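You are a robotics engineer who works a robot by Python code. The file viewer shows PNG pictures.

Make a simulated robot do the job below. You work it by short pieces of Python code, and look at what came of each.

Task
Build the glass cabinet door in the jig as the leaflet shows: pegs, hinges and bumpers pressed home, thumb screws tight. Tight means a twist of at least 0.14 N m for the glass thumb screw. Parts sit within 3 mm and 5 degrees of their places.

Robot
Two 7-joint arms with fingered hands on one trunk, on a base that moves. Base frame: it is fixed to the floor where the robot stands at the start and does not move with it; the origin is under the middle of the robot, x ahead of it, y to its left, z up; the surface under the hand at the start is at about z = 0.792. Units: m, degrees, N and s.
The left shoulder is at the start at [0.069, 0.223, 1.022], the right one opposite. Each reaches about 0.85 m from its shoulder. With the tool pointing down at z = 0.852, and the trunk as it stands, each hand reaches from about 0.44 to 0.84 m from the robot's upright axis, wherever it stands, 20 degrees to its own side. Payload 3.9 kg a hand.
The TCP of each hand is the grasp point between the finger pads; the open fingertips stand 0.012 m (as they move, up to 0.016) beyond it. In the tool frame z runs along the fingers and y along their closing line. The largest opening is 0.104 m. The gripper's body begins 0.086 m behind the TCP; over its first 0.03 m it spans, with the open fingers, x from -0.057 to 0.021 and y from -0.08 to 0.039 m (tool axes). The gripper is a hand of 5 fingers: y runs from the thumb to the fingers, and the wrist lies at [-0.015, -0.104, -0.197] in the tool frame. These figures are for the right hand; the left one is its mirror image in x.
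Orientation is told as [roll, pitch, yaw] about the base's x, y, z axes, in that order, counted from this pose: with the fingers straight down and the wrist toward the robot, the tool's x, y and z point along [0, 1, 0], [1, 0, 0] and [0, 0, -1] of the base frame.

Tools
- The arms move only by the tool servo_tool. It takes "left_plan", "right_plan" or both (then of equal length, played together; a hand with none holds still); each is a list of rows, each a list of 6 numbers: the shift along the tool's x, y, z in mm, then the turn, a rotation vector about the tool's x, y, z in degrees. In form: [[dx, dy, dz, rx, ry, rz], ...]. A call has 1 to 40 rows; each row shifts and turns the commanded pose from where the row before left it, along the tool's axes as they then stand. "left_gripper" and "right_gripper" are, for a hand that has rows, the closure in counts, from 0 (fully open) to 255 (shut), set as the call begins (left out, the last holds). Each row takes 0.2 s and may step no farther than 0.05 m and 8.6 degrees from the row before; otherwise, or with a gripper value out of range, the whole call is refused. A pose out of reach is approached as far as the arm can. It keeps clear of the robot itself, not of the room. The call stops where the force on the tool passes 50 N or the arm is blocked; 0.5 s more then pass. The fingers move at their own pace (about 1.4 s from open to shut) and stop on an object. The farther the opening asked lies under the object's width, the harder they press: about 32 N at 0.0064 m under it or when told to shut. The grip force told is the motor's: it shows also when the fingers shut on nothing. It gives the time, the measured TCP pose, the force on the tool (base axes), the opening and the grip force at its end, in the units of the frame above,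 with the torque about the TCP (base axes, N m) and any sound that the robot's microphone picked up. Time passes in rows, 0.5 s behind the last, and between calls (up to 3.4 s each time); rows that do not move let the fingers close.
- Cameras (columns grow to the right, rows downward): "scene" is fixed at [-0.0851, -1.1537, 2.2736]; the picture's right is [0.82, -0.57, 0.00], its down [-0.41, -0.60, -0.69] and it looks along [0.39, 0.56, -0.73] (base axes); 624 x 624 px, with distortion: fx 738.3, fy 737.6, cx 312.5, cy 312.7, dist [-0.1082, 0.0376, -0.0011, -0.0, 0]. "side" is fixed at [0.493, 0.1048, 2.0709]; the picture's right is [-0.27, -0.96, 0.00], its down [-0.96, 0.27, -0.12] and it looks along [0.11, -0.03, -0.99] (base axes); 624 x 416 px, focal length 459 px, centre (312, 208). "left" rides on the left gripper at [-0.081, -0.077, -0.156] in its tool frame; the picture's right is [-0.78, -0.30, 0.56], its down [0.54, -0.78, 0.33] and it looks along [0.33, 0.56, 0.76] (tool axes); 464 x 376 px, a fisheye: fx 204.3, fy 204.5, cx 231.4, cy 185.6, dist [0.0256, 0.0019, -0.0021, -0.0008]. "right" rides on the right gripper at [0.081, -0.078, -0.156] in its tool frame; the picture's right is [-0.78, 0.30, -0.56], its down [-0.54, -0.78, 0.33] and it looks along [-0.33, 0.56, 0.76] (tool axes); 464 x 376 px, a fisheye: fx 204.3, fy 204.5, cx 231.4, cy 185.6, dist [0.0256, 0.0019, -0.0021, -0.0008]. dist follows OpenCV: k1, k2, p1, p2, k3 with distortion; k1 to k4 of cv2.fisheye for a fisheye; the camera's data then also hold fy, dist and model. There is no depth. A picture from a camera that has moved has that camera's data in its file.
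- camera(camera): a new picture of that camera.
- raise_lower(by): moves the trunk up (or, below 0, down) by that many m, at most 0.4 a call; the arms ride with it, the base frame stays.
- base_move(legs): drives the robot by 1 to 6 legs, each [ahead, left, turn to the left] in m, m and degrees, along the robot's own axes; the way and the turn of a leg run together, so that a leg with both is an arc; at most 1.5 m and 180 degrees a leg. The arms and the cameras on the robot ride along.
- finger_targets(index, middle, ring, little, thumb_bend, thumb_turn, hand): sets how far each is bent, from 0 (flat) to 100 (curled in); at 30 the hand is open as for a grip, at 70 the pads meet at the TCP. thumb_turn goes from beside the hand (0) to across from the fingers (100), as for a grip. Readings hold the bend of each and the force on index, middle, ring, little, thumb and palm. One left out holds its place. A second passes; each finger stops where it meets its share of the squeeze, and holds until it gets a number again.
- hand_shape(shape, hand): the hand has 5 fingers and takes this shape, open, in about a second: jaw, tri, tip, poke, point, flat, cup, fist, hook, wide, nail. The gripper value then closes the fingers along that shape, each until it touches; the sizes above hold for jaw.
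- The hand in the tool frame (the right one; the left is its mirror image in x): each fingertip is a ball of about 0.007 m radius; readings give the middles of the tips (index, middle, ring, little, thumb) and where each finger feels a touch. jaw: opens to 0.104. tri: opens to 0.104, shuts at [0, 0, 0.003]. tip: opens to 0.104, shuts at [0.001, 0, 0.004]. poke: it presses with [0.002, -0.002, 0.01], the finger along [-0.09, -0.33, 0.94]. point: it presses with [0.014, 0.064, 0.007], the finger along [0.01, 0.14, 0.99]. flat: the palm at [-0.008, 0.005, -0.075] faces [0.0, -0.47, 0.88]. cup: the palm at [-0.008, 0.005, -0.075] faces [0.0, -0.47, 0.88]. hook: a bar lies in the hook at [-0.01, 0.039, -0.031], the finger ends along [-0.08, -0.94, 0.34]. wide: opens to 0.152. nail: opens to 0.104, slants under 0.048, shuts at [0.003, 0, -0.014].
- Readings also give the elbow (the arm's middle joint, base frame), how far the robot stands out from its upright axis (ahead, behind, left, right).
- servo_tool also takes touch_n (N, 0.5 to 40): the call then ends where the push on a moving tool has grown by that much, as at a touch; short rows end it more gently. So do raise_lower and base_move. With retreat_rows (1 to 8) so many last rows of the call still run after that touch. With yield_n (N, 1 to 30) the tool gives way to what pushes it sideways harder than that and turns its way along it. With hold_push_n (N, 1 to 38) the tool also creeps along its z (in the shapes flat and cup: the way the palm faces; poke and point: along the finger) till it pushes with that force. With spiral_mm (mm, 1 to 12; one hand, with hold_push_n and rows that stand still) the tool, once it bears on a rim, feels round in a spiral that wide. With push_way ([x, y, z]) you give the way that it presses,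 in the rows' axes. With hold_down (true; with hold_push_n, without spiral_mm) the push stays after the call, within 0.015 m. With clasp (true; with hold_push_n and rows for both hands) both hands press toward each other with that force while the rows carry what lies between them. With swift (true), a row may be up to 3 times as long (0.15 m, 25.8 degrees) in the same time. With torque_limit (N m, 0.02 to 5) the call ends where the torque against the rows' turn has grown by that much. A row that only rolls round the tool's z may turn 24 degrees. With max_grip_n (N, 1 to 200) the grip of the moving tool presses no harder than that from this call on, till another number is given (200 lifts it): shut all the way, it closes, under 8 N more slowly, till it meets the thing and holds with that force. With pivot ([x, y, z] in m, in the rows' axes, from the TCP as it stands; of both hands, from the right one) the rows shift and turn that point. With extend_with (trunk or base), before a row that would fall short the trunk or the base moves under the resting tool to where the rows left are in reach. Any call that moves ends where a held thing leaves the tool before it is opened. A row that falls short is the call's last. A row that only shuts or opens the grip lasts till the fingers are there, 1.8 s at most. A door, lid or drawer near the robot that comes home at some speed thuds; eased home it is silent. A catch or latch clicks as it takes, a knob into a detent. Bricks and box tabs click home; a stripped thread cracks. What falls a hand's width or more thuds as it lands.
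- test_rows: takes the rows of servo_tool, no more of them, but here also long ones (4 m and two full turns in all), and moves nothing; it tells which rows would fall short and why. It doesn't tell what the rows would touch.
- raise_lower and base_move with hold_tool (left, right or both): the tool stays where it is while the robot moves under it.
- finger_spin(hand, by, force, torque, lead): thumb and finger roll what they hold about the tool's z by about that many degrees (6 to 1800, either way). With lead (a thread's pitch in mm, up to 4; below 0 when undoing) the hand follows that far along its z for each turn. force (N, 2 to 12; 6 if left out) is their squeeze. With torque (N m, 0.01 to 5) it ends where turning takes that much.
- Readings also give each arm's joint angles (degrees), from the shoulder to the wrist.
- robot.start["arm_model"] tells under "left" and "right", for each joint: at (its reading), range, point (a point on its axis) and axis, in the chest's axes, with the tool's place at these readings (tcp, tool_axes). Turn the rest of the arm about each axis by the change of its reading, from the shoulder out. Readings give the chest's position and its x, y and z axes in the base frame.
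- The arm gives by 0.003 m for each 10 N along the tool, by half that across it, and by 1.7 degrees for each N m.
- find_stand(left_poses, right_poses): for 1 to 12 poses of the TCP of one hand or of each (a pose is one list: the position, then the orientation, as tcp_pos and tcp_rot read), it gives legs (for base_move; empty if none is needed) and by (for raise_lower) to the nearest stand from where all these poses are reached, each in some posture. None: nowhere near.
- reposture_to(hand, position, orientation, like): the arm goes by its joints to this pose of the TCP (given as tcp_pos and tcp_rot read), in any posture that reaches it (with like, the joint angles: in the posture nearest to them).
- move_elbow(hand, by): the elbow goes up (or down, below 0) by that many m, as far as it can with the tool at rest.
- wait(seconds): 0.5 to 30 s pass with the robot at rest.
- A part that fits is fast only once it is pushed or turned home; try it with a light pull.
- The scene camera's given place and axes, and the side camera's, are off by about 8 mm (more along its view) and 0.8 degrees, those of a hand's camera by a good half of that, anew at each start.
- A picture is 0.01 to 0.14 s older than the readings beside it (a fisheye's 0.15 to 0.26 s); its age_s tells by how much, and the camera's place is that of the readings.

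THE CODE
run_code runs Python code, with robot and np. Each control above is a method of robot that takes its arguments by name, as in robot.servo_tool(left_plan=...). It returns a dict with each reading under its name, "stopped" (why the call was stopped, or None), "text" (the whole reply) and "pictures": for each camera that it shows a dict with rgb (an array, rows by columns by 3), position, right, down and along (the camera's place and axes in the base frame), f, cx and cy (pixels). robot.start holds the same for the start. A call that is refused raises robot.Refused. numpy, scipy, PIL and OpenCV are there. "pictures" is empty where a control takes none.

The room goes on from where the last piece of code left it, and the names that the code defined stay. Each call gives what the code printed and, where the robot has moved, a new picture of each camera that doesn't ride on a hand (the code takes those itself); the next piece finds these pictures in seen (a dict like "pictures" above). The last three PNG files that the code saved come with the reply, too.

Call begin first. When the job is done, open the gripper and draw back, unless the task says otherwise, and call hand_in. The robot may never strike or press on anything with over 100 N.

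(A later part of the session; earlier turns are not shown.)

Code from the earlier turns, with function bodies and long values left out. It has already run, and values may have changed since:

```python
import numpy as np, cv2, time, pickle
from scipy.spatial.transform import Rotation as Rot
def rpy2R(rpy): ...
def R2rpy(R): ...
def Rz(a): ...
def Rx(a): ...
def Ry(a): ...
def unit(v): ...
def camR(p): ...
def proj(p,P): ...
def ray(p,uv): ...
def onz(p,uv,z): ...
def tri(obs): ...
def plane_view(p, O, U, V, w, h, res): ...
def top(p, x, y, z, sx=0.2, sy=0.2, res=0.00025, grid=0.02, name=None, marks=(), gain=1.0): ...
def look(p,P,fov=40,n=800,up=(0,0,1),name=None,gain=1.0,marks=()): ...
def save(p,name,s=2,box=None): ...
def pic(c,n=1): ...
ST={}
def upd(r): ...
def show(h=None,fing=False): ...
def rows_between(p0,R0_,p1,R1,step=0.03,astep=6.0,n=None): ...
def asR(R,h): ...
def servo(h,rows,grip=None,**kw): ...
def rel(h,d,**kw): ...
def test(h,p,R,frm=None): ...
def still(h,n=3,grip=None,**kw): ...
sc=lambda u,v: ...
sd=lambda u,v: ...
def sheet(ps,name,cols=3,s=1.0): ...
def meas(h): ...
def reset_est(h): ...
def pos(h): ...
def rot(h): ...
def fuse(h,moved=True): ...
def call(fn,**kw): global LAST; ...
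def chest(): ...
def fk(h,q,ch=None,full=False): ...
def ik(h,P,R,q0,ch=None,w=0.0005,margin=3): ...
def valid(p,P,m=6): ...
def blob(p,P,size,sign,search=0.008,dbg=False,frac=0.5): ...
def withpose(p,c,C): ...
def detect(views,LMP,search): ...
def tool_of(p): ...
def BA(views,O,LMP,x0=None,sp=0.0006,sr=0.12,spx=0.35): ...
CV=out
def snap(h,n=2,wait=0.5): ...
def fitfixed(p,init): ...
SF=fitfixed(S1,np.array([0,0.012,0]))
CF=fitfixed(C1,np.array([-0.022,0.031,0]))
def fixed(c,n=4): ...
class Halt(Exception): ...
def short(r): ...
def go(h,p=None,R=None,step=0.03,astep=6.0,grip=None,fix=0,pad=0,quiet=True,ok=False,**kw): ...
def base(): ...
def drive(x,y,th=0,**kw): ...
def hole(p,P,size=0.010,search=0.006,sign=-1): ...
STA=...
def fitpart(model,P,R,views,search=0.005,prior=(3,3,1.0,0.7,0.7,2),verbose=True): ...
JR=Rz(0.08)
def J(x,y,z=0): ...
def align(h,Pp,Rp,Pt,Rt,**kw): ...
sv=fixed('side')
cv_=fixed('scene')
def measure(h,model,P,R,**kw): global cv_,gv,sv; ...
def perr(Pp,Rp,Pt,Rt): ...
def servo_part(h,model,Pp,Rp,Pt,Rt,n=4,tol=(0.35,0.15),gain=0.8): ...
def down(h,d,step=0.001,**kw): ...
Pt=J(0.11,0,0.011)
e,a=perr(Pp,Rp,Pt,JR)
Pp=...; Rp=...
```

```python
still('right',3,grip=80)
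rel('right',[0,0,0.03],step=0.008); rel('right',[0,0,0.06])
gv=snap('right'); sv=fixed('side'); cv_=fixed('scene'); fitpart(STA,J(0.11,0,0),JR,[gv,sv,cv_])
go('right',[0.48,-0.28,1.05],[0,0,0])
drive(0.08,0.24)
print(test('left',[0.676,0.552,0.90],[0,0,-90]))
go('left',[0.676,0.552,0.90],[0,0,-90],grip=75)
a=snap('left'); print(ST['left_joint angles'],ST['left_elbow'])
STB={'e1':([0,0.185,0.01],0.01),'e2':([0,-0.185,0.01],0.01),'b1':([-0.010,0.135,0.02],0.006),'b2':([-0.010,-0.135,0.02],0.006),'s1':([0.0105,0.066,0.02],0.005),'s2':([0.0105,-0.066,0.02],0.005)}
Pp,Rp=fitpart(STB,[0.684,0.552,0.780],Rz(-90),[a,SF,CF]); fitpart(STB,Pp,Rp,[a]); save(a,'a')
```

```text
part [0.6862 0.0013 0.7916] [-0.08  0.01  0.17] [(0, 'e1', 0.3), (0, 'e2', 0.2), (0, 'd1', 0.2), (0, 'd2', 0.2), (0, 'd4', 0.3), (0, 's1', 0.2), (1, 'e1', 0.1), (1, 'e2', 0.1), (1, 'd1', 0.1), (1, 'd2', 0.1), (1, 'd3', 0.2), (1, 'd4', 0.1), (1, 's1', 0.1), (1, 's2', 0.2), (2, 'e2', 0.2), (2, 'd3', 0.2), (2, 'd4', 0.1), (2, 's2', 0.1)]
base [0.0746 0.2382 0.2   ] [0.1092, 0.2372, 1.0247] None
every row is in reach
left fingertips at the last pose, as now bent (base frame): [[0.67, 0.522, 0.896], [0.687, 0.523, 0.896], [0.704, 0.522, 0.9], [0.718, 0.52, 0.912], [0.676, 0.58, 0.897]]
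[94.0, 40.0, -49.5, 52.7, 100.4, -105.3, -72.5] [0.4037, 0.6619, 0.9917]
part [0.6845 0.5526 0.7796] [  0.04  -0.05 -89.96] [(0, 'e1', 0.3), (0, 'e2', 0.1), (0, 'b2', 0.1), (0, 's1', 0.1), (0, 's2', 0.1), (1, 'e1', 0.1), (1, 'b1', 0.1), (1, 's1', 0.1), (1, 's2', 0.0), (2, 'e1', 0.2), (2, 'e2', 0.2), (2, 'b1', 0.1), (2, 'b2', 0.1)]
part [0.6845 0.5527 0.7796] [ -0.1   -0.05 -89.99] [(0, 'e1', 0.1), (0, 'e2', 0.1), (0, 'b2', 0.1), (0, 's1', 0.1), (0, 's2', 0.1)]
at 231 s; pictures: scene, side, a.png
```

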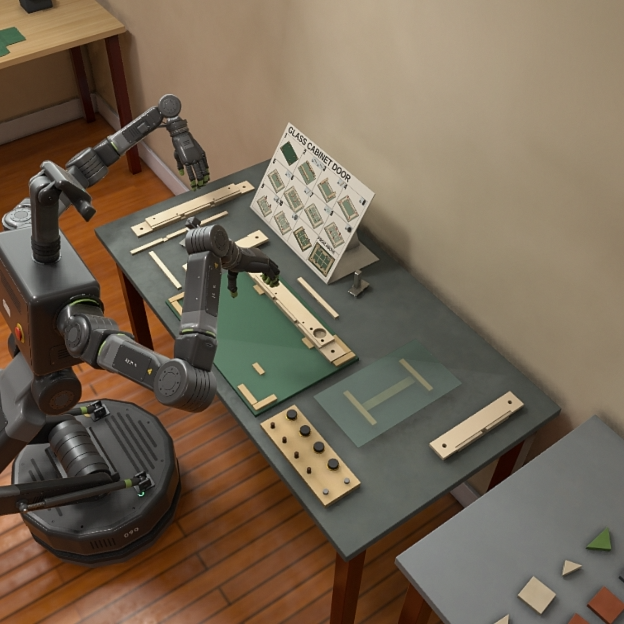

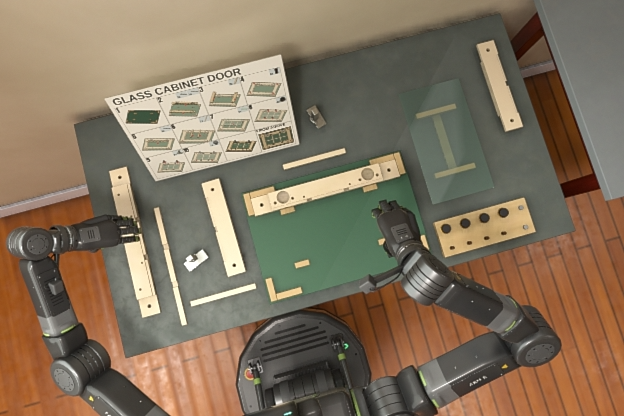

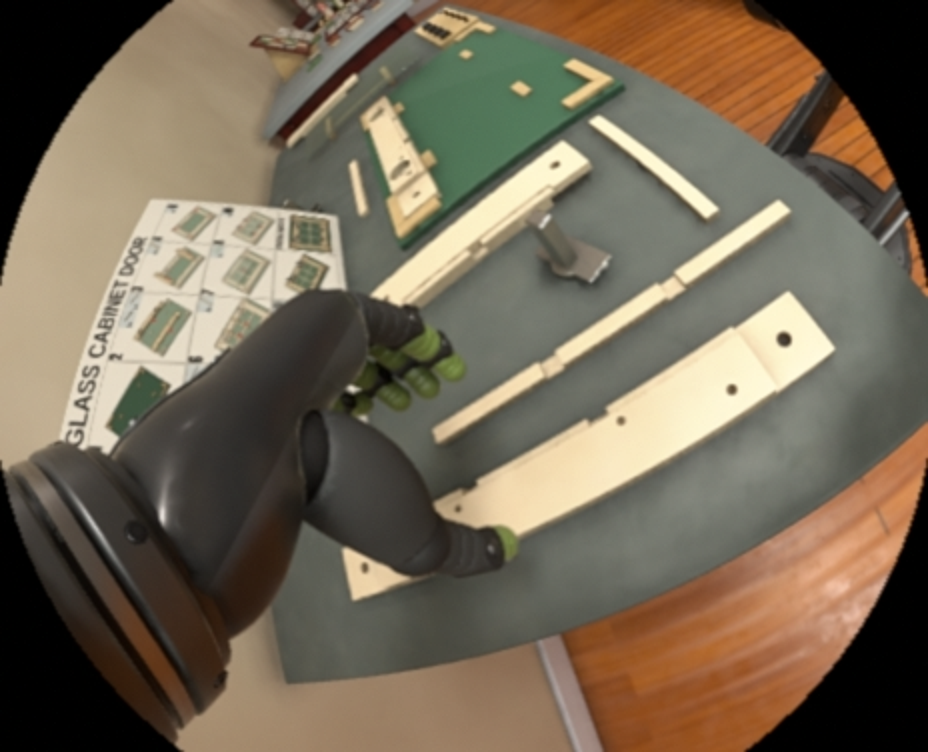

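```python
go('left',[0.6805,0.5526,0.825],[0,0,-90])
go('left',[0.6805,0.5526,0.7935],[0,0,-90],step=0.005,touch_n=4,quiet=False)
still('left',4,grip=255,max_grip_n=25); show('left',True)
rel('left',[0,0,0.02],step=0.005); call('wait',seconds=0.5); show('left',True)
Pp,Rp=measure('left',STB,[0.6845,0.5526,0.80],Rz(-90)); print(Pp,Rot.from_matrix(Rp).as_euler('xyz',degrees=True))
INH=(rot('left').T@(Pp-pos('left')),rot('left').T@Rp)
if ST['left_mean force'][2]<-1.3 if 'left_mean force' in ST else True:
    rel('left',[0,0,0.09],step=0.012)
    go('left',[0.63,0.53,0.905],[0,0,-45],step=0.015,astep=4)
    go('left',[0.60,0.47,0.905],[0,0,0],step=0.015,astep=4,quiet=False)
```

```text
left p=[0.6798, 0.5513, 0.7931] r=[-0.1, -0.1, -90.0] F=[-0.5, 0.2, -0.2] T=[-0.04, 0.0, 0.0] w=0.0727 g=0.1
left p=[0.6796, 0.5512, 0.7932] r=[-0.1, 0.0, -90.0] F=[0.8, 0.2, -0.1] T=[0.03, -0.03, 0.01] w=0.0404 g=24.6
   ff=[13.3, 7.6, 3.4, 0.0, 24.4, 0.0] bend=[54.0, 54.0, 54.0, 49.0, 55.0, 100.0] tips=[[-0.0062, 0.0281, 0.0035], [0.0115, 0.0275, 0.0041], [0.0283, 0.029, -0.0005], [0.0433, 0.0361, -0.0131], [0.0004, -0.0313, 0.003]]
    left_mean force : [0.39, -0.07, 0.12]
    left_touch : [[-0.0055, 0.0233, 0.0044], [0.0108, 0.0239, 0.0034], [0.028, 0.0243, -0.0001], None, [0.0001, -0.0248, 0.0029]]
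    right_mean force : [-0.09, -0.03, 0.07]
left p=[0.6796, 0.5522, 0.8129] r=[-0.1, -0.1, -89.9] F=[0.2, 0.0, -2.3] T=[-0.01, -0.02, 0.02] w=0.0396 g=25.6
   ff=[13.4, 7.5, 3.1, 0.0, 23.9, 0.0] bend=[54.0, 54.0, 54.0, 53.0, 55.0, 100.0] tips=[[-0.0062, 0.0281, 0.0035], [0.0115, 0.0275, 0.0041], [0.0276, 0.0286, -0.0006], [0.0422, 0.0311, -0.0123], [-0.0009, -0.0309, 0.0035]]
    left_mean force : [0.08, -0.13, -2.31]
    left_touch : [[-0.0065, 0.0241, 0.0038], [0.0111, 0.024, 0.0047], [0.0283, 0.0236, -0.0006], None, [-0.0004, -0.0263, 0.0028]]
    right_mean force : [-0.09, -0.4, -0.3]
[0.6835 0.5533 0.7996] [ -0.2172  -0.0825 -88.9507]
left p=[0.5999, 0.4701, 0.9045] r=[0.0, 0.0, -0.1] F=[0.0, -0.4, -2.2] T=[-0.02, 0.02, 0.02] w=0.0387 g=24.3
    left_touch : [[-0.0063, 0.0243, 0.0041], [0.0111, 0.0246, 0.0047], [0.0276, 0.0236, -0.0005], None, [-0.0002, -0.0259, 0.0023]]
at 246 s; pictures: scene, side
```

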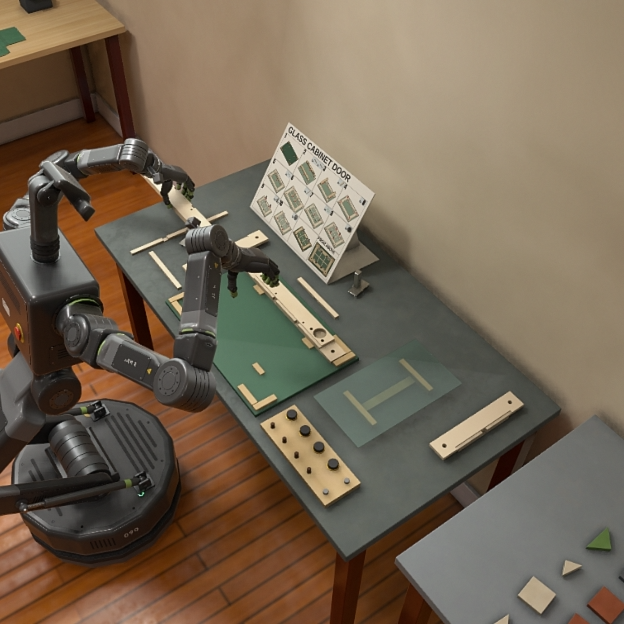

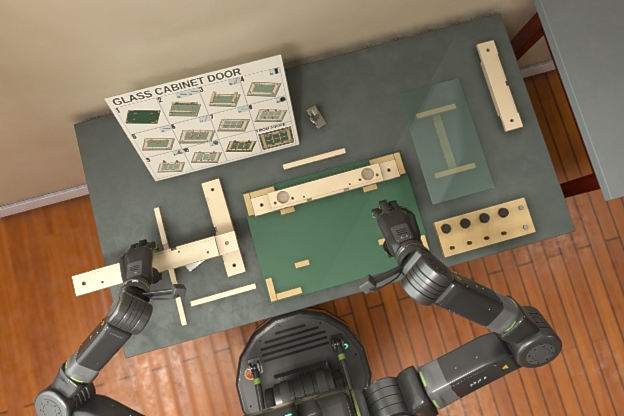

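```python
drive(-0.07,-0.10)
def part_now(h): return pos(h)+rot(h)@INH[0],rot(h)@INH[1]
def set_inh(h,Pp,Rp):
    global INH; INH=(rot(h).T@(Pp-pos(h)),rot(h).T@Rp)
align('left',*part_now('left'),J(-0.11,0,0.09),JR,step=0.02)
align('left',*part_now('left'),J(-0.11,0,0.02),JR,step=0.012,touch_n=4)
Pp,Rp=measure('left',STB,*part_now('left'),search=0.008); print(*perr(Pp,Rp,J(-0.11,0,0.02),JR))
fitpart(STB,Pp,Rp,[gv,sv,cv_]); save(gv,'a')
```

```text
base [-0.0682 -0.098   0.2   ] [-0.037, -0.0959, 1.0262] None
[0.4009 1.5005 0.2904] [-0.8352  0.192  -0.749 ]
part [0.4664 0.0021 0.8122] [-0.92  0.25 -0.65] [(0, 'e2', 0.3), (0, 'b2', 0.3), (0, 's2', 0.2), (1, 'e1', 0.0), (1, 'e2', 0.2), (1, 'b1', 0.0), (1, 'b2', 0.1), (1, 's1', 0.1), (1, 's2', 0.1), (2, 's2', 0.1)]
at 255 s; pictures: scene, side, a.png
```

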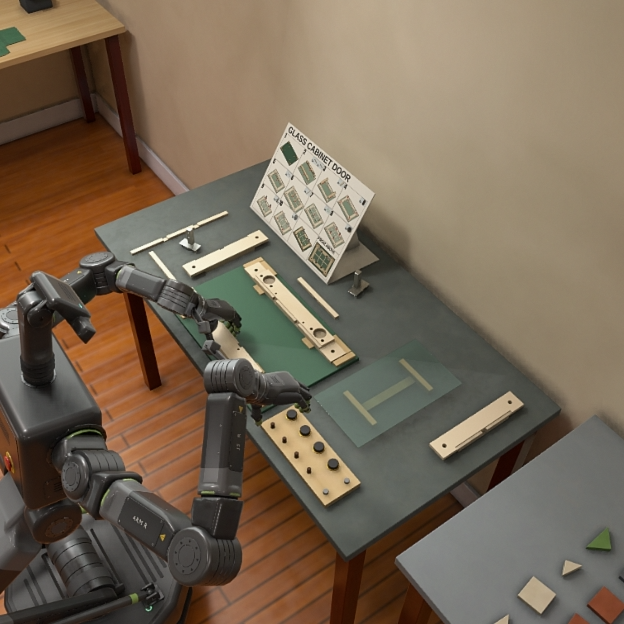

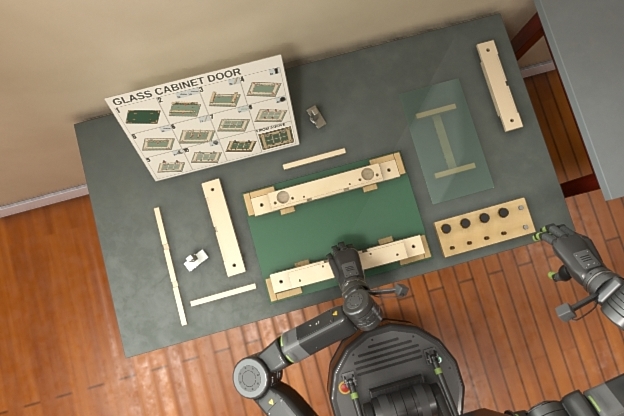

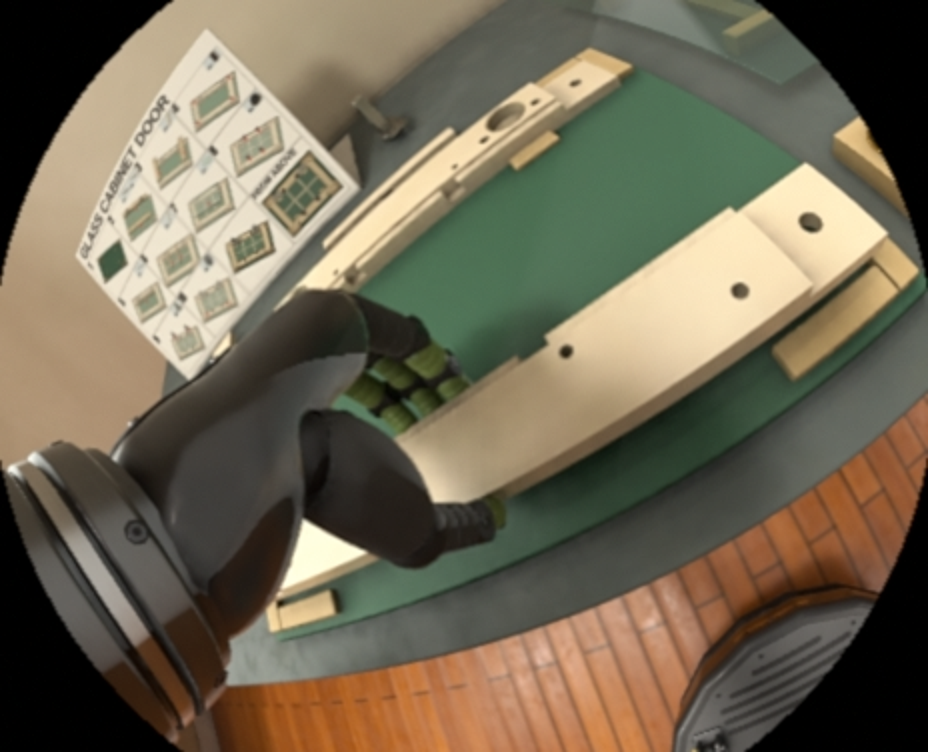

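```python
Pt=J(-0.11,0,0.011)
Pp,Rp=servo_part('left',STB,Pp,Rp,Pt,JR,n=7,tol=(0.45,0.17),gain=0.9)
e,a=perr(Pp,Rp,Pt,JR)
if abs(a[2])<0.25:
    down('left',0.013,step=0.002,touch_n=4)
    Pp,Rp=measure('left',STB,Pp-[0,0,0.009],Rp); print(*perr(Pp,Rp,J(-0.11,0,0),JR)); show('left')
```

```text
err [-0.2564  0.2468  0.4995] [-0.2739  0.0068 -0.1903] tool [ 0.83 -0.17 -0.43] [54.0, 53.0, 54.0, 59.0, 55.0, 100.0]
err [-0.302   0.0377 -0.0195] [0.0787 0.1218 0.2407] tool [ 1.14 -0.12 -0.21] [54.0, 53.0, 54.0, 59.0, 55.0, 100.0]
err [-0.3049 -0.1486 -0.0067] [0.2508 0.1658 0.9861] tool [ 1.1  -0.2  -0.34] [54.0, 53.0, 54.0, 59.0, 55.0, 100.0]
err [ 0.1374 -0.4897  0.0631] [0.1304 0.0051 0.0626] tool [ 0.91 -0.34 -1.2 ] [54.0, 53.0, 54.0, 59.0, 55.0, 100.0]
err [ 0.1968 -0.2803 -0.0448] [0.1085 0.001  0.0951] tool [ 0.85 -0.33 -1.21] [54.0, 53.0, 54.0, 59.0, 55.0, 100.0]
[0.1013 0.1649 0.5281] [0.2568 0.076  0.1527]
left p=[0.4679, -0.0033, 0.8044] r=[1.0, -0.3, -1.1] F=[0.1, -1.7, 2.6] T=[0.02, -0.01, -0.04] w=0.039 g=25.2
    left_mean force : [1.46, -1.48, 1.99]
    left_touch : [[-0.0053, 0.0237, 0.0042], [0.0107, 0.0242, 0.0038], [0.028, 0.0238, 0.0008], None, [-0.0003, -0.026, 0.0025]]
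    right_mean force : [-0.12, -0.06, 0.09]
at 263 s; pictures: scene, side
```

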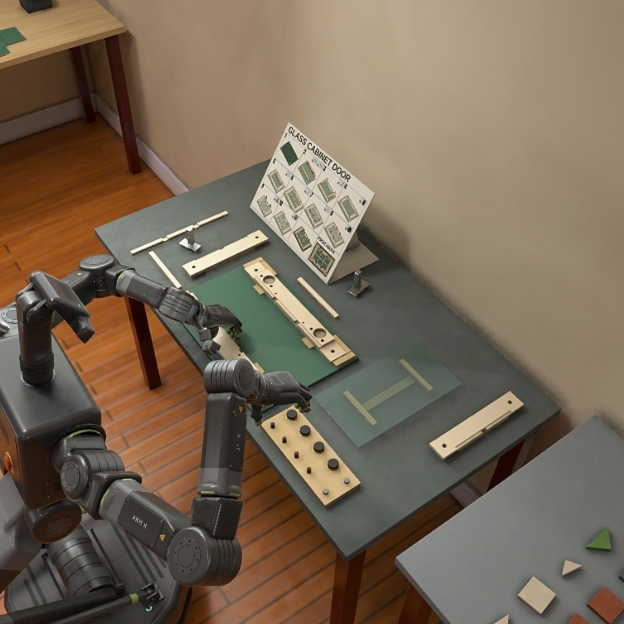

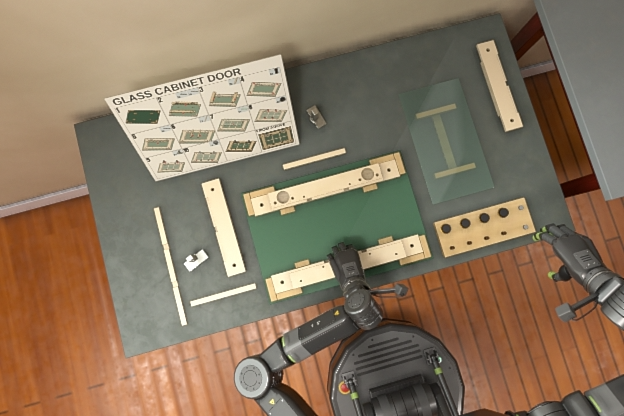

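```python
still('left',3,grip=80)
rel('left',[0,0,0.03],step=0.008); rel('left',[0,0,0.06])
gv=snap('left'); sv=fixed('side'); cv_=fixed('scene'); fitpart(STB,J(-0.11,0,0),JR,[gv,sv,cv_])
top(gv,0.466,-0.05,0.802,0.14,0.4,0.0003,0.02,'a')
go('left',[0.48,0.10,0.95],[0,0,0])
drive(0.04,0.06)
go('left',[0.641,0.304,0.90],[0,0,-88.2],grip=80); print(ST['left_joint angles'],ST['left_elbow'])
RAIL={'e1':([0.11,0,0.02],0.01),'e2':([-0.11,0,0.02],0.01)}
Pp,Rp=measure('left',RAIL,[0.6548,0.304,0.78],Rz(1.8),prior=(3,3,0.3,0.1,0.1,2)); fitpart(RAIL,Pp,Rp,[gv,sv,cv_],prior=(3,3,0.3,0.1,0.1,2))
look(gv,[0.64,0.33,0.79],50,900,name='b')
```

```text
part [0.4659 0.0005 0.7918] [-0.2   0.1   0.12] [(0, 'e1', 0.3), (0, 'e2', 0.4), (0, 'b2', 0.6), (0, 's1', 0.5), (0, 's2', 0.7), (1, 'e1', 0.1), (1, 'e2', 0.2), (1, 'b1', 0.0), (1, 'b2', 0.3), (1, 's1', 0.2), (1, 's2', 0.2), (2, 'b1', 0.1), (2, 's1', 0.1), (2, 's2', 0.0)]
base [0.0345 0.0619 0.4   ] [0.0718, 0.062, 1.0269] None
[89.5, 35.6, -45.8, 61.9, 97.4, -100.8, -61.4] [0.3784, 0.4685, 0.9727]
part [0.6548 0.3041 0.7799] [-0.   -0.01  1.78] [(0, 'e2', 0.6), (1, 'e1', 0.2), (1, 'e2', 0.0), (2, 'e1', 0.1), (2, 'e2', 0.1)]
at 276 s; pictures: scene, side, a.png, b.png
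```

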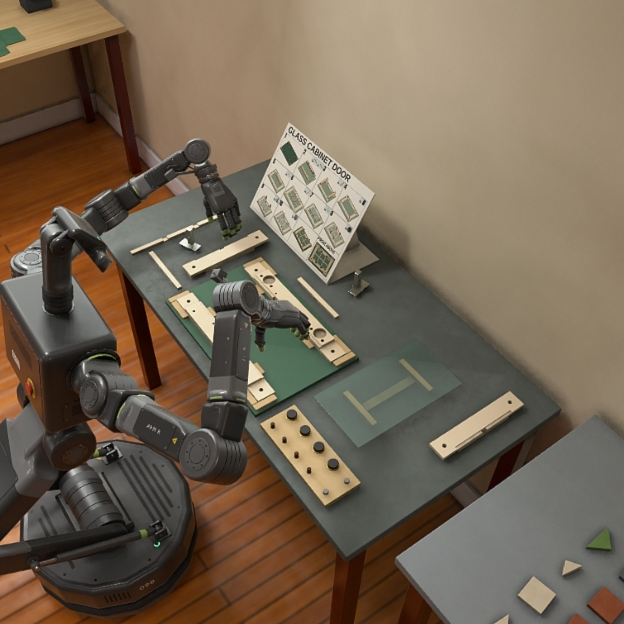

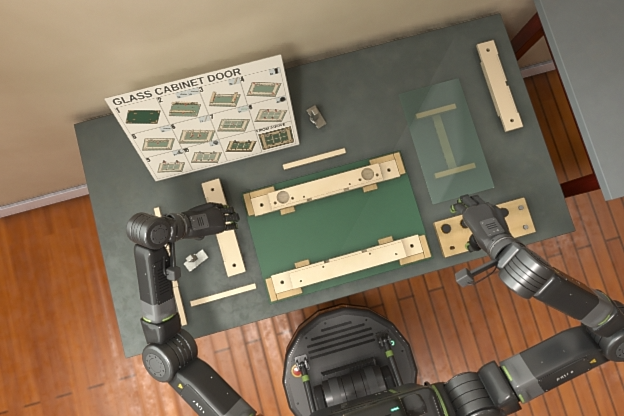

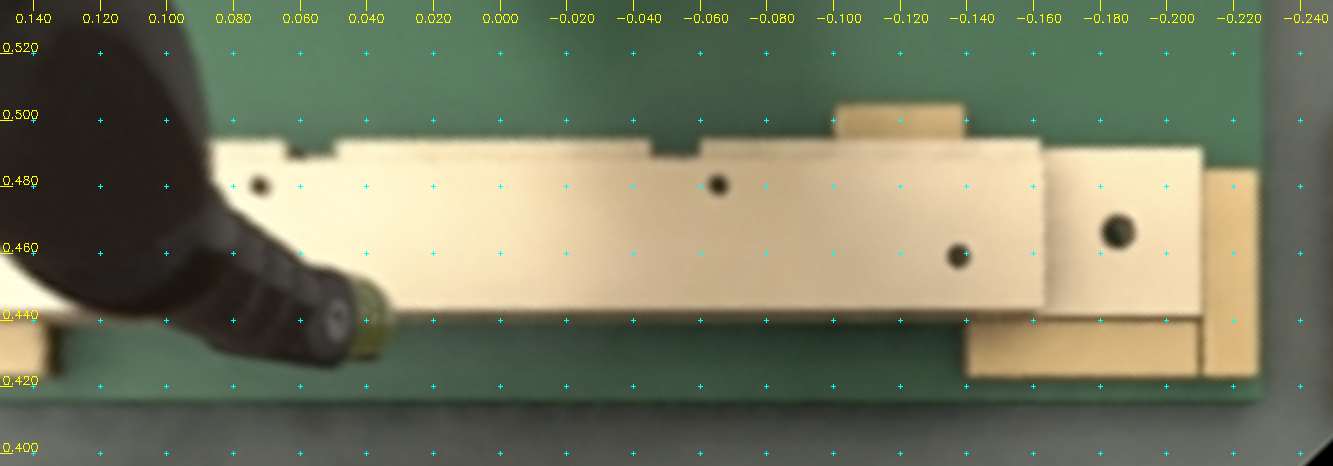

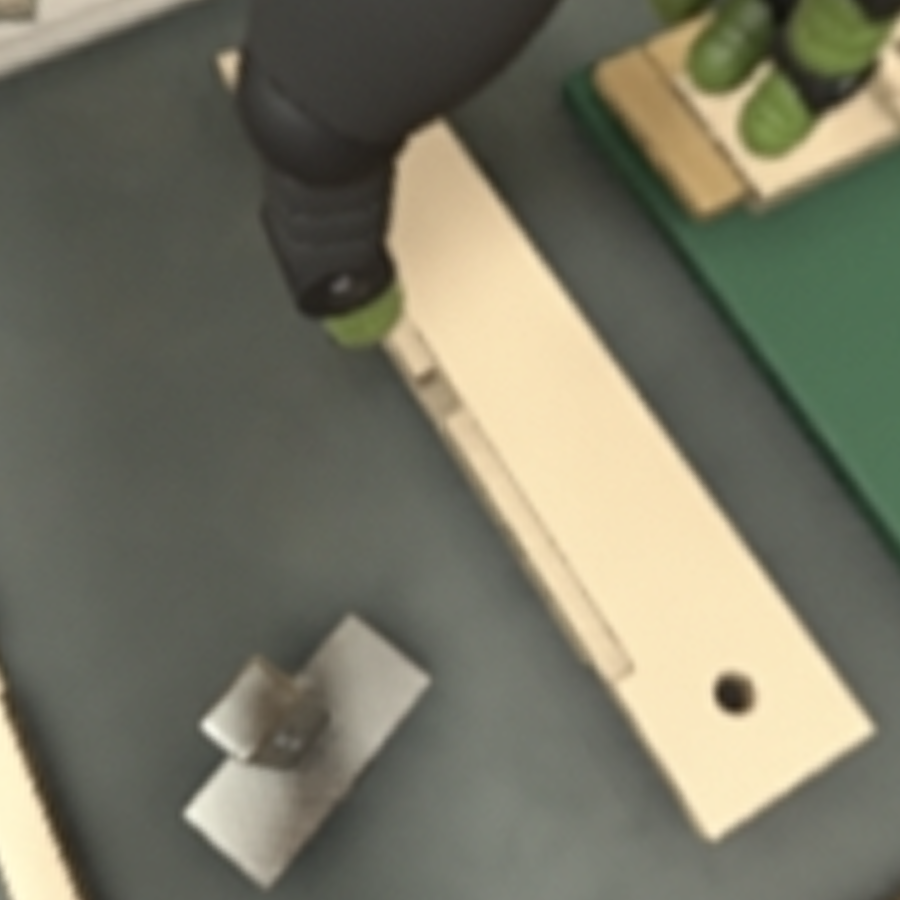

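```python
Pr=np.array([0.6548,0.3041,0.78])+Rz(1.8)@np.array([-0.014,0,0])
go('left',Pr+[0,0,0.05],[0,0,-88.2],touch_n=4)
go('left',Pr+[0,0,0.0135],[0,0,-88.2],step=0.005,touch_n=4,quiet=False)
still('left',4,grip=255,max_grip_n=25); show('left',True)
rel('left',[0,0,0.02],step=0.005); call('wait',seconds=0.5); show('left',True)
Pp,Rp=measure('left',RAIL,[0.6548,0.3041,0.80],Rz(1.8),prior=(3,3,1,0.3,1.5,2)); fitpart(RAIL,Pp,Rp,[gv,sv,cv_],prior=(3,3,1,0.3,1.5,2)); set_inh('left',Pp,Rp)
save(gv,'a')
```

```text
left p=[0.642, 0.303, 0.7951] r=[0.3, 0.2, -88.2] F=[-0.2, -0.1, 0.4] T=[0.01, 0.02, 0.0] w=0.0723 g=0.0
left p=[0.6421, 0.3034, 0.7948] r=[0.3, 0.3, -88.2] F=[-0.5, -0.3, 0.3] T=[0.04, 0.0, -0.09] w=0.04 g=24.9
   ff=[12.7, 7.2, 3.5, 0.1, 23.3, 0.0] bend=[54.0, 54.0, 54.0, 58.0, 55.0, 100.0] tips=[[-0.0051, 0.028, 0.0044], [0.0118, 0.0283, 0.004], [0.0282, 0.0277, -0.0007], [0.0425, 0.0243, -0.0129], [-0.0009, -0.0311, 0.0034]]
    left_mean force : [-0.03, -0.08, 0.2]
    left_touch : [[-0.0054, 0.0237, 0.0039], [0.0112, 0.0236, 0.0038], [0.0281, 0.0226, -0.0002], None, [-0.0005, -0.0265, 0.0034]]
    right_mean force : [0.1, -0.16, -0.04]
left p=[0.6412, 0.3029, 0.8133] r=[0.3, 0.2, -88.3] F=[-0.2, -0.5, -0.7] T=[0.04, 0.01, -0.01] w=0.0396 g=24.8
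   ff=[13.2, 7.4, 3.8, 0.1, 24.3, 0.0] bend=[54.0, 54.0, 54.0, 58.0, 55.0, 100.0] tips=[[-0.0048, 0.0283, 0.004], [0.0118, 0.0283, 0.004], [0.0274, 0.0279, -0.0003], [0.0425, 0.0243, -0.0129], [-0.0013, -0.0297, 0.0032]]
    left_mean force : [-0.26, 0.11, -1.67]
    left_touch : [[-0.0059, 0.0246, 0.0039], [0.0108, 0.0248, 0.0045], [0.0271, 0.0231, 0.0004], None, [-0.001, -0.0257, 0.0034]]
    right_mean force : [-0.37, -0.07, 0.34]
part [0.6548 0.3052 0.7986] [0.03 0.77 2.97] [(0, 'e2', 0.4), (1, 'e1', 0.1), (1, 'e2', 0.1), (2, 'e1', 0.2), (2, 'e2', 0.1)]
at 285 s; pictures: scene, side, a.png
```

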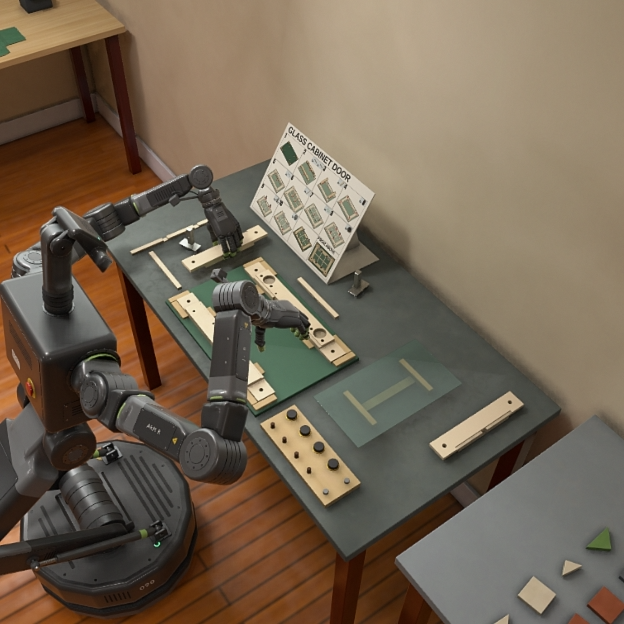

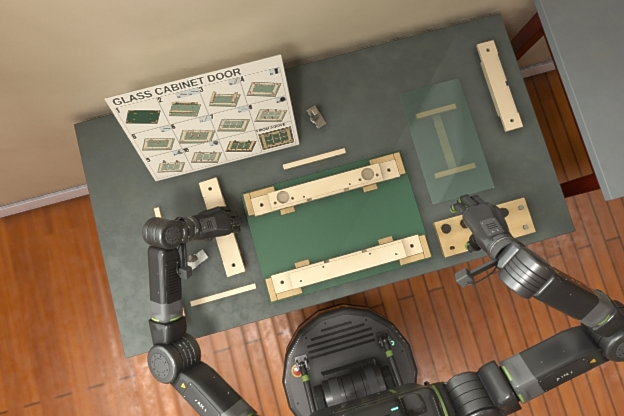

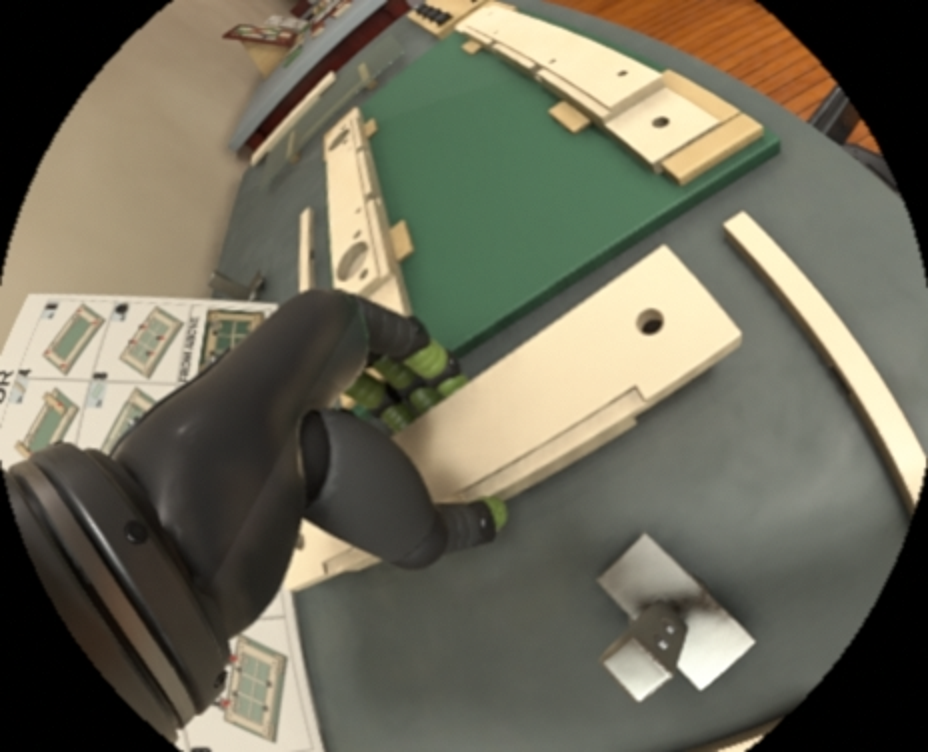

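```python
rel('left',[0,0,0.07],step=0.012)
go('left',[0.60,0.20,0.885],[0,0,-90],step=0.02)
drive(0.0,-0.20)
align('left',*part_now('left'),J(0,-0.1865,0.07),JR,step=0.02)
align('left',*part_now('left'),J(0,-0.1865,0.018),JR,step=0.012,touch_n=4)
print(ST['left_joint angles'])
def measure(h,model,P,R,**kw):
    global gv,sv,cv_
    if model is RAIL: kw.setdefault('prior',(3,3,1,0.2,1.0,2))
    gv=snap(h); sv=fixed('side',3); cv_=fixed('scene',3)
    return fitpart(model,P,R,[gv,sv,cv_],verbose=False,**kw)
Pp,Rp=measure('left',RAIL,*part_now('left'),search=0.008); print(*perr(Pp,Rp,J(0,-0.1865,0.018),JR))
fitpart(RAIL,Pp,Rp,[gv,sv,cv_]); save(gv,'a')
```

```text
base [ 0.0014 -0.1999  0.4   ] [0.0378, -0.202, 1.0273] None
[82.0, 19.4, -55.7, 79.0, 87.9, -82.7, -39.9]
[0.201  1.3644 1.1536] [0.0865 0.0385 1.0195]
part [ 0.5765 -0.1843  0.8113] [0.09 0.02 1.1 ] [(0, 'e2', 0.2), (1, 'e1', 0.1), (1, 'e2', 0.2), (2, 'e1', 0.1), (2, 'e2', 0.0)]
at 296 s; pictures: scene, side, a.png
```

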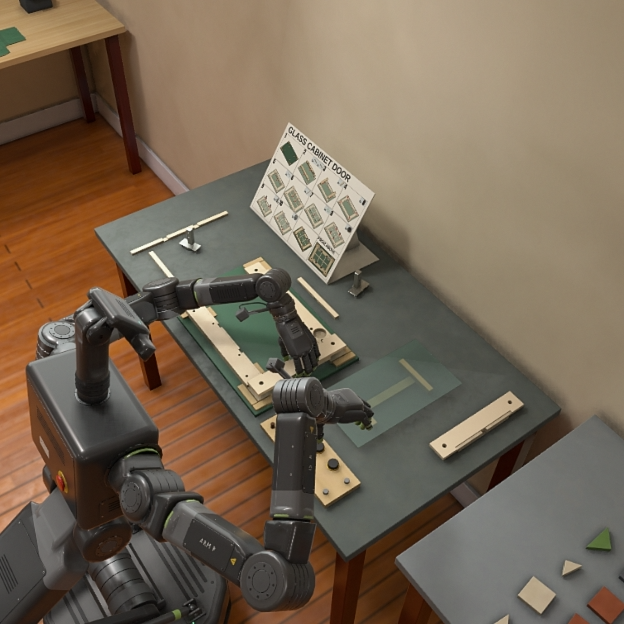

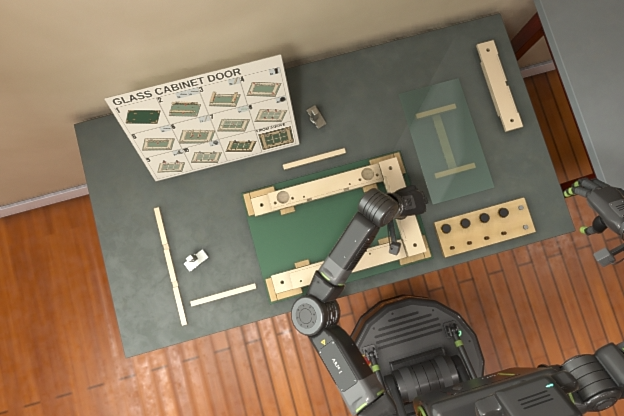

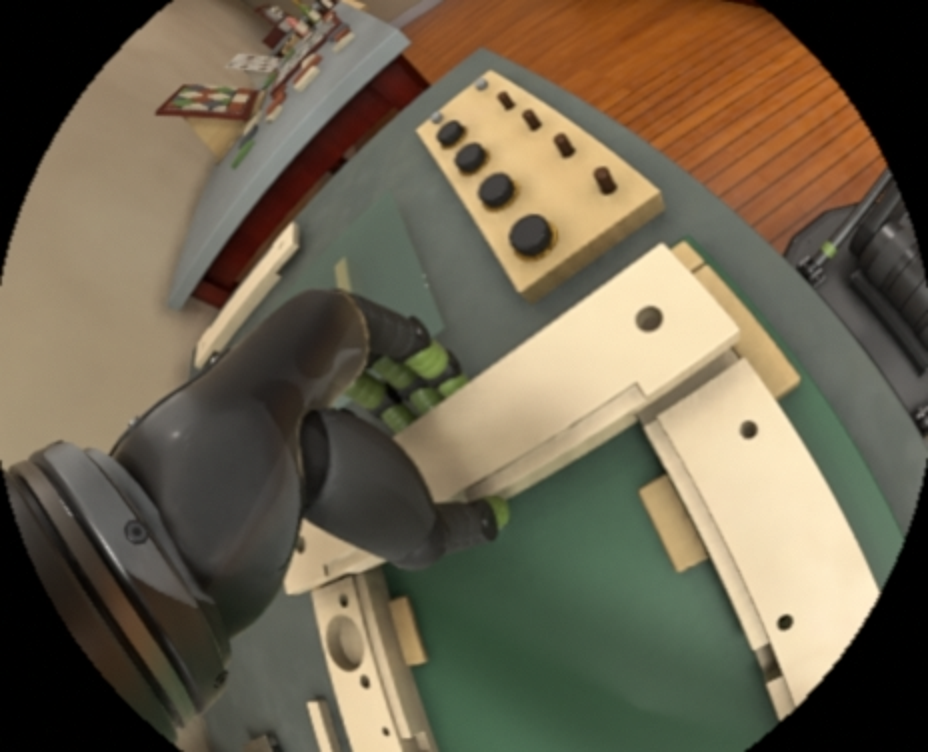

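```python
Pt=J(0,-0.1862,0.013)
Pp,Rp=servo_part('left',RAIL,Pp,Rp,Pt,JR,n=7,tol=(0.4,0.2),gain=0.9)
e,a=perr(Pp,Rp,Pt,JR)
if abs(a[2])<0.3:
    down('left',0.0145,step=0.002,touch_n=4)
    Pp,Rp=measure('left',RAIL,Pp-[0,0,0.011],Rp); print(*perr(Pp,Rp,J(0,-0.185,0),JR)); show('left'); save(gv,'a')
```

```text
err [ 0.2395  0.0717 -0.5966] [ 0.0086  0.1065 -0.0637] tool [  0.88   0.18 -91.88] [54.0, 54.0, 54.0, 58.0, 55.0, 100.0]
[ 0.067  -1.1299 -0.4404] [ 0.0087  0.0637 -0.1157]
left p=[0.5623, -0.1868, 0.8053] r=[0.8, 0.4, -91.9] F=[-0.4, 0.5, 2.4] T=[0.03, 0.03, 0.0] w=0.0384 g=25.1
    left_mean force : [0.01, 0.23, 1.85]
    left_touch : [[-0.0055, 0.0243, 0.0042], [0.0105, 0.0232, 0.0041], [0.027, 0.0231, 0.0003], None, [-0.0005, -0.0256, 0.003]]
    right_mean force : [-0.19, 0.17, -0.14]
at 300 s; pictures: scene, side, a.png
```

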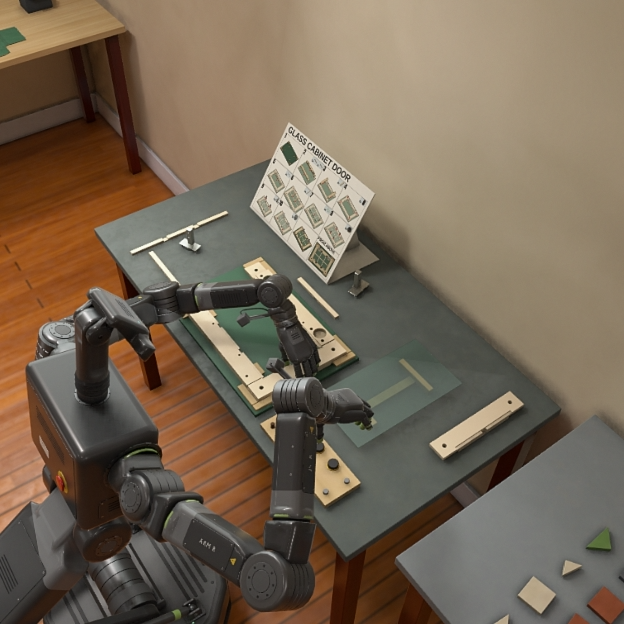

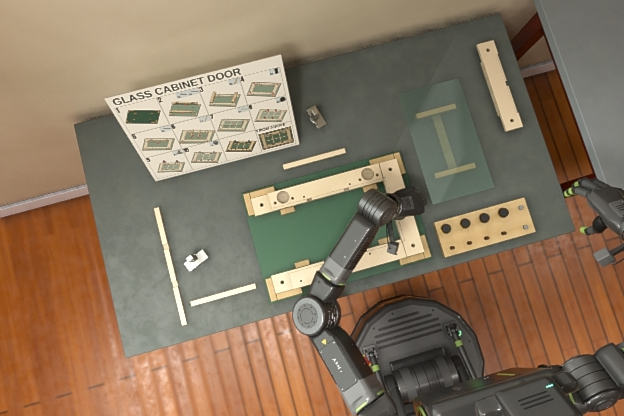

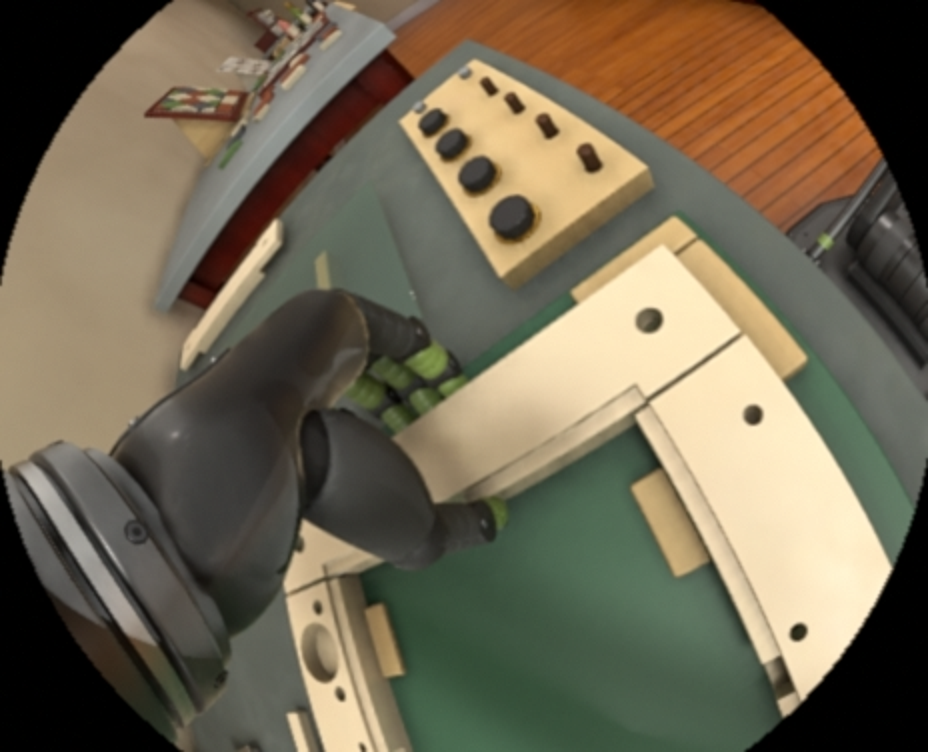

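```python
rel('left',[0,0.0012,0.0007],step=0.0005,touch_n=5,ok=True)
Pp,Rp=measure('left',RAIL,Pp+[0,0.001,0],Rp); print(*perr(Pp,Rp,J(0,-0.185,0),JR)); show('left')
still('left',3,grip=80)
rel('left',[0,0,0.03],step=0.008); rel('left',[0,0,0.03])
Pp,Rp=measure('left',RAIL,J(0,-0.185,0),JR); print(*perr(Pp,Rp,J(0,-0.185,0),JR))
top(gv,0.576,-0.17,0.812,0.32,0.16,0.0003,0.02,'a')
look(gv,J(-0.11,-0.185,0.02),20,600,name='b')
```

```text
[ 0.1914 -0.3332 -0.909 ] [ 0.009   0.0843 -0.1215]
left p=[0.5622, -0.1861, 0.8055] r=[0.8, 0.4, -91.9] F=[0.2, -1.2, 0.3] T=[-0.02, 0.0, -0.02] w=0.0384 g=24.5
    left_mean force : [-0.13, -0.49, 0.53]
    left_touch : [[-0.0059, 0.0242, 0.0037], [0.0116, 0.0232, 0.0033], [0.0275, 0.0232, 0.0001], None, [-0.0002, -0.0259, 0.0028]]
    right_mean force : [0.11, -0.22, -0.28]
[ 0.1833 -0.2081 -0.2892] [ 0.0003  0.2101 -0.144 ]
at 305 s; pictures: scene, side, a.png, b.png
```

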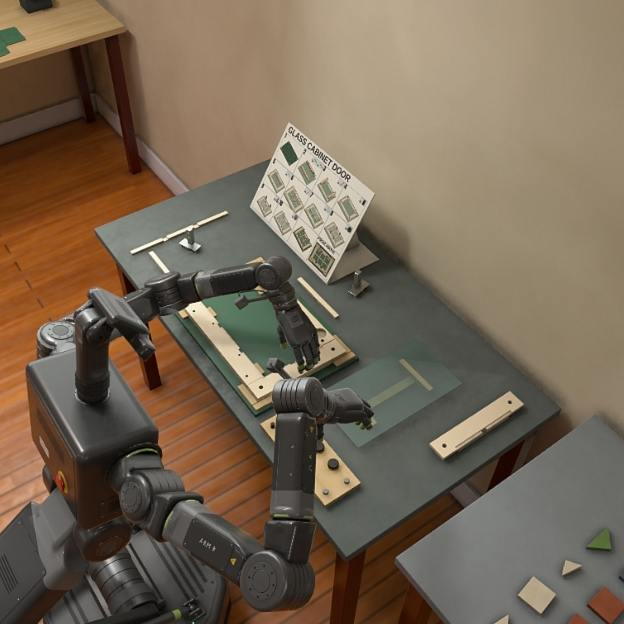

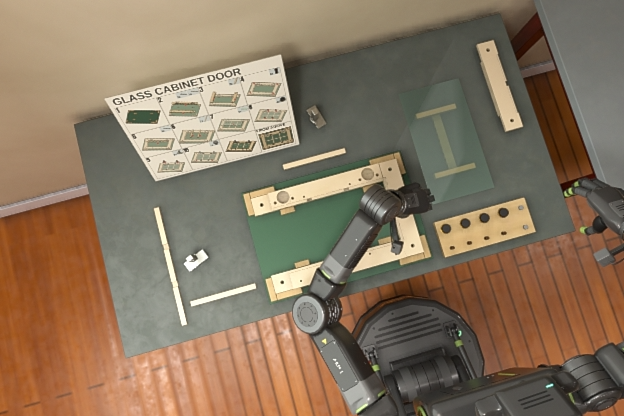

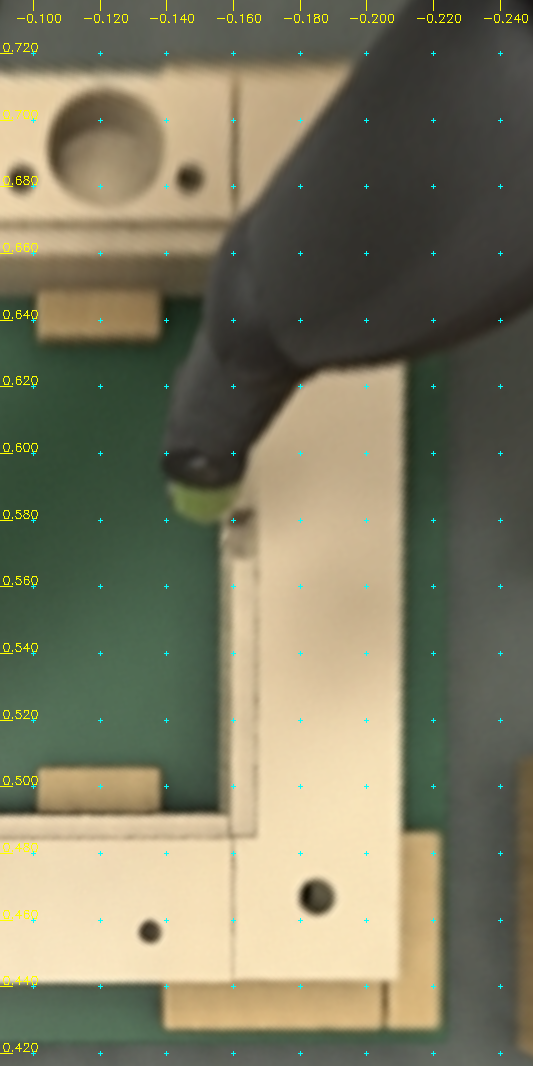

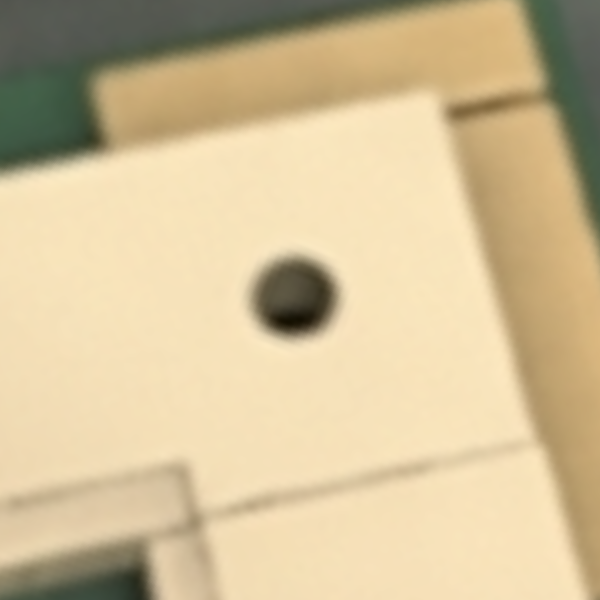

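```python
rel('left',[0,0,0.08])
go('left',[0.46,0.12,1.05],[0,0,0])
Pp,Rp=fitpart(RAIL,[0.843,-0.564,0.78],np.eye(3),[SF,CF,CV[22],CV[20]],prior=(3,3,0.3,0.1,0.1,2))
print(robot.find_stand(right_poses=[[0.829,-0.564,0.794,0,0,90],[0.829,-0.564,0.90,0,0,90]])['text'])
c,C=chest()
for bx,by in ((0.2,-0.2),(0.22,-0.24),(0.24,-0.26)):
    q,e,ea=ik('right',np.array([0.829,-0.564,0.794]),rpy2R([0,0,90]),[89.5, 35.6, -45.8, 61.9, 97.4, -100.8, -61.4],ch=(np.array([bx+0.035,by,c[2]]),C)); print(bx,by,q.round(),e,ea)
top(SF,0.5,-0.6,0.0,1.0,1.2,0.0015,0.1,'a')
```

```text
part [ 0.8417 -0.5644  0.7799] [ 0.   -0.    0.15] [(0, 'e1', 0.1), (0, 'e2', 0.2), (1, 'e1', 0.4), (1, 'e2', 0.3), (2, 'e1', 1.1), (3, 'e1', 0.7), (3, 'e2', 1.0)]
legs: [[0.3, -0.075, 0.0]]
by: 0.0
0.2 -0.2 [  90.   35.  -50.   29.   93. -101.  -95.] 1.2975539879527148e-06 0.00039539909414159534
0.22 -0.24 [ 82.  40. -47.  51.  96. -98. -82.] 2.2693701073429932e-07 6.801791296588519e-05
0.24 -0.26 [ 77.  43. -46.  62.  97. -96. -75.] 8.215814334219353e-08 3.9994335791743285e-05
at 310 s; pictures: scene, side, a.png
```

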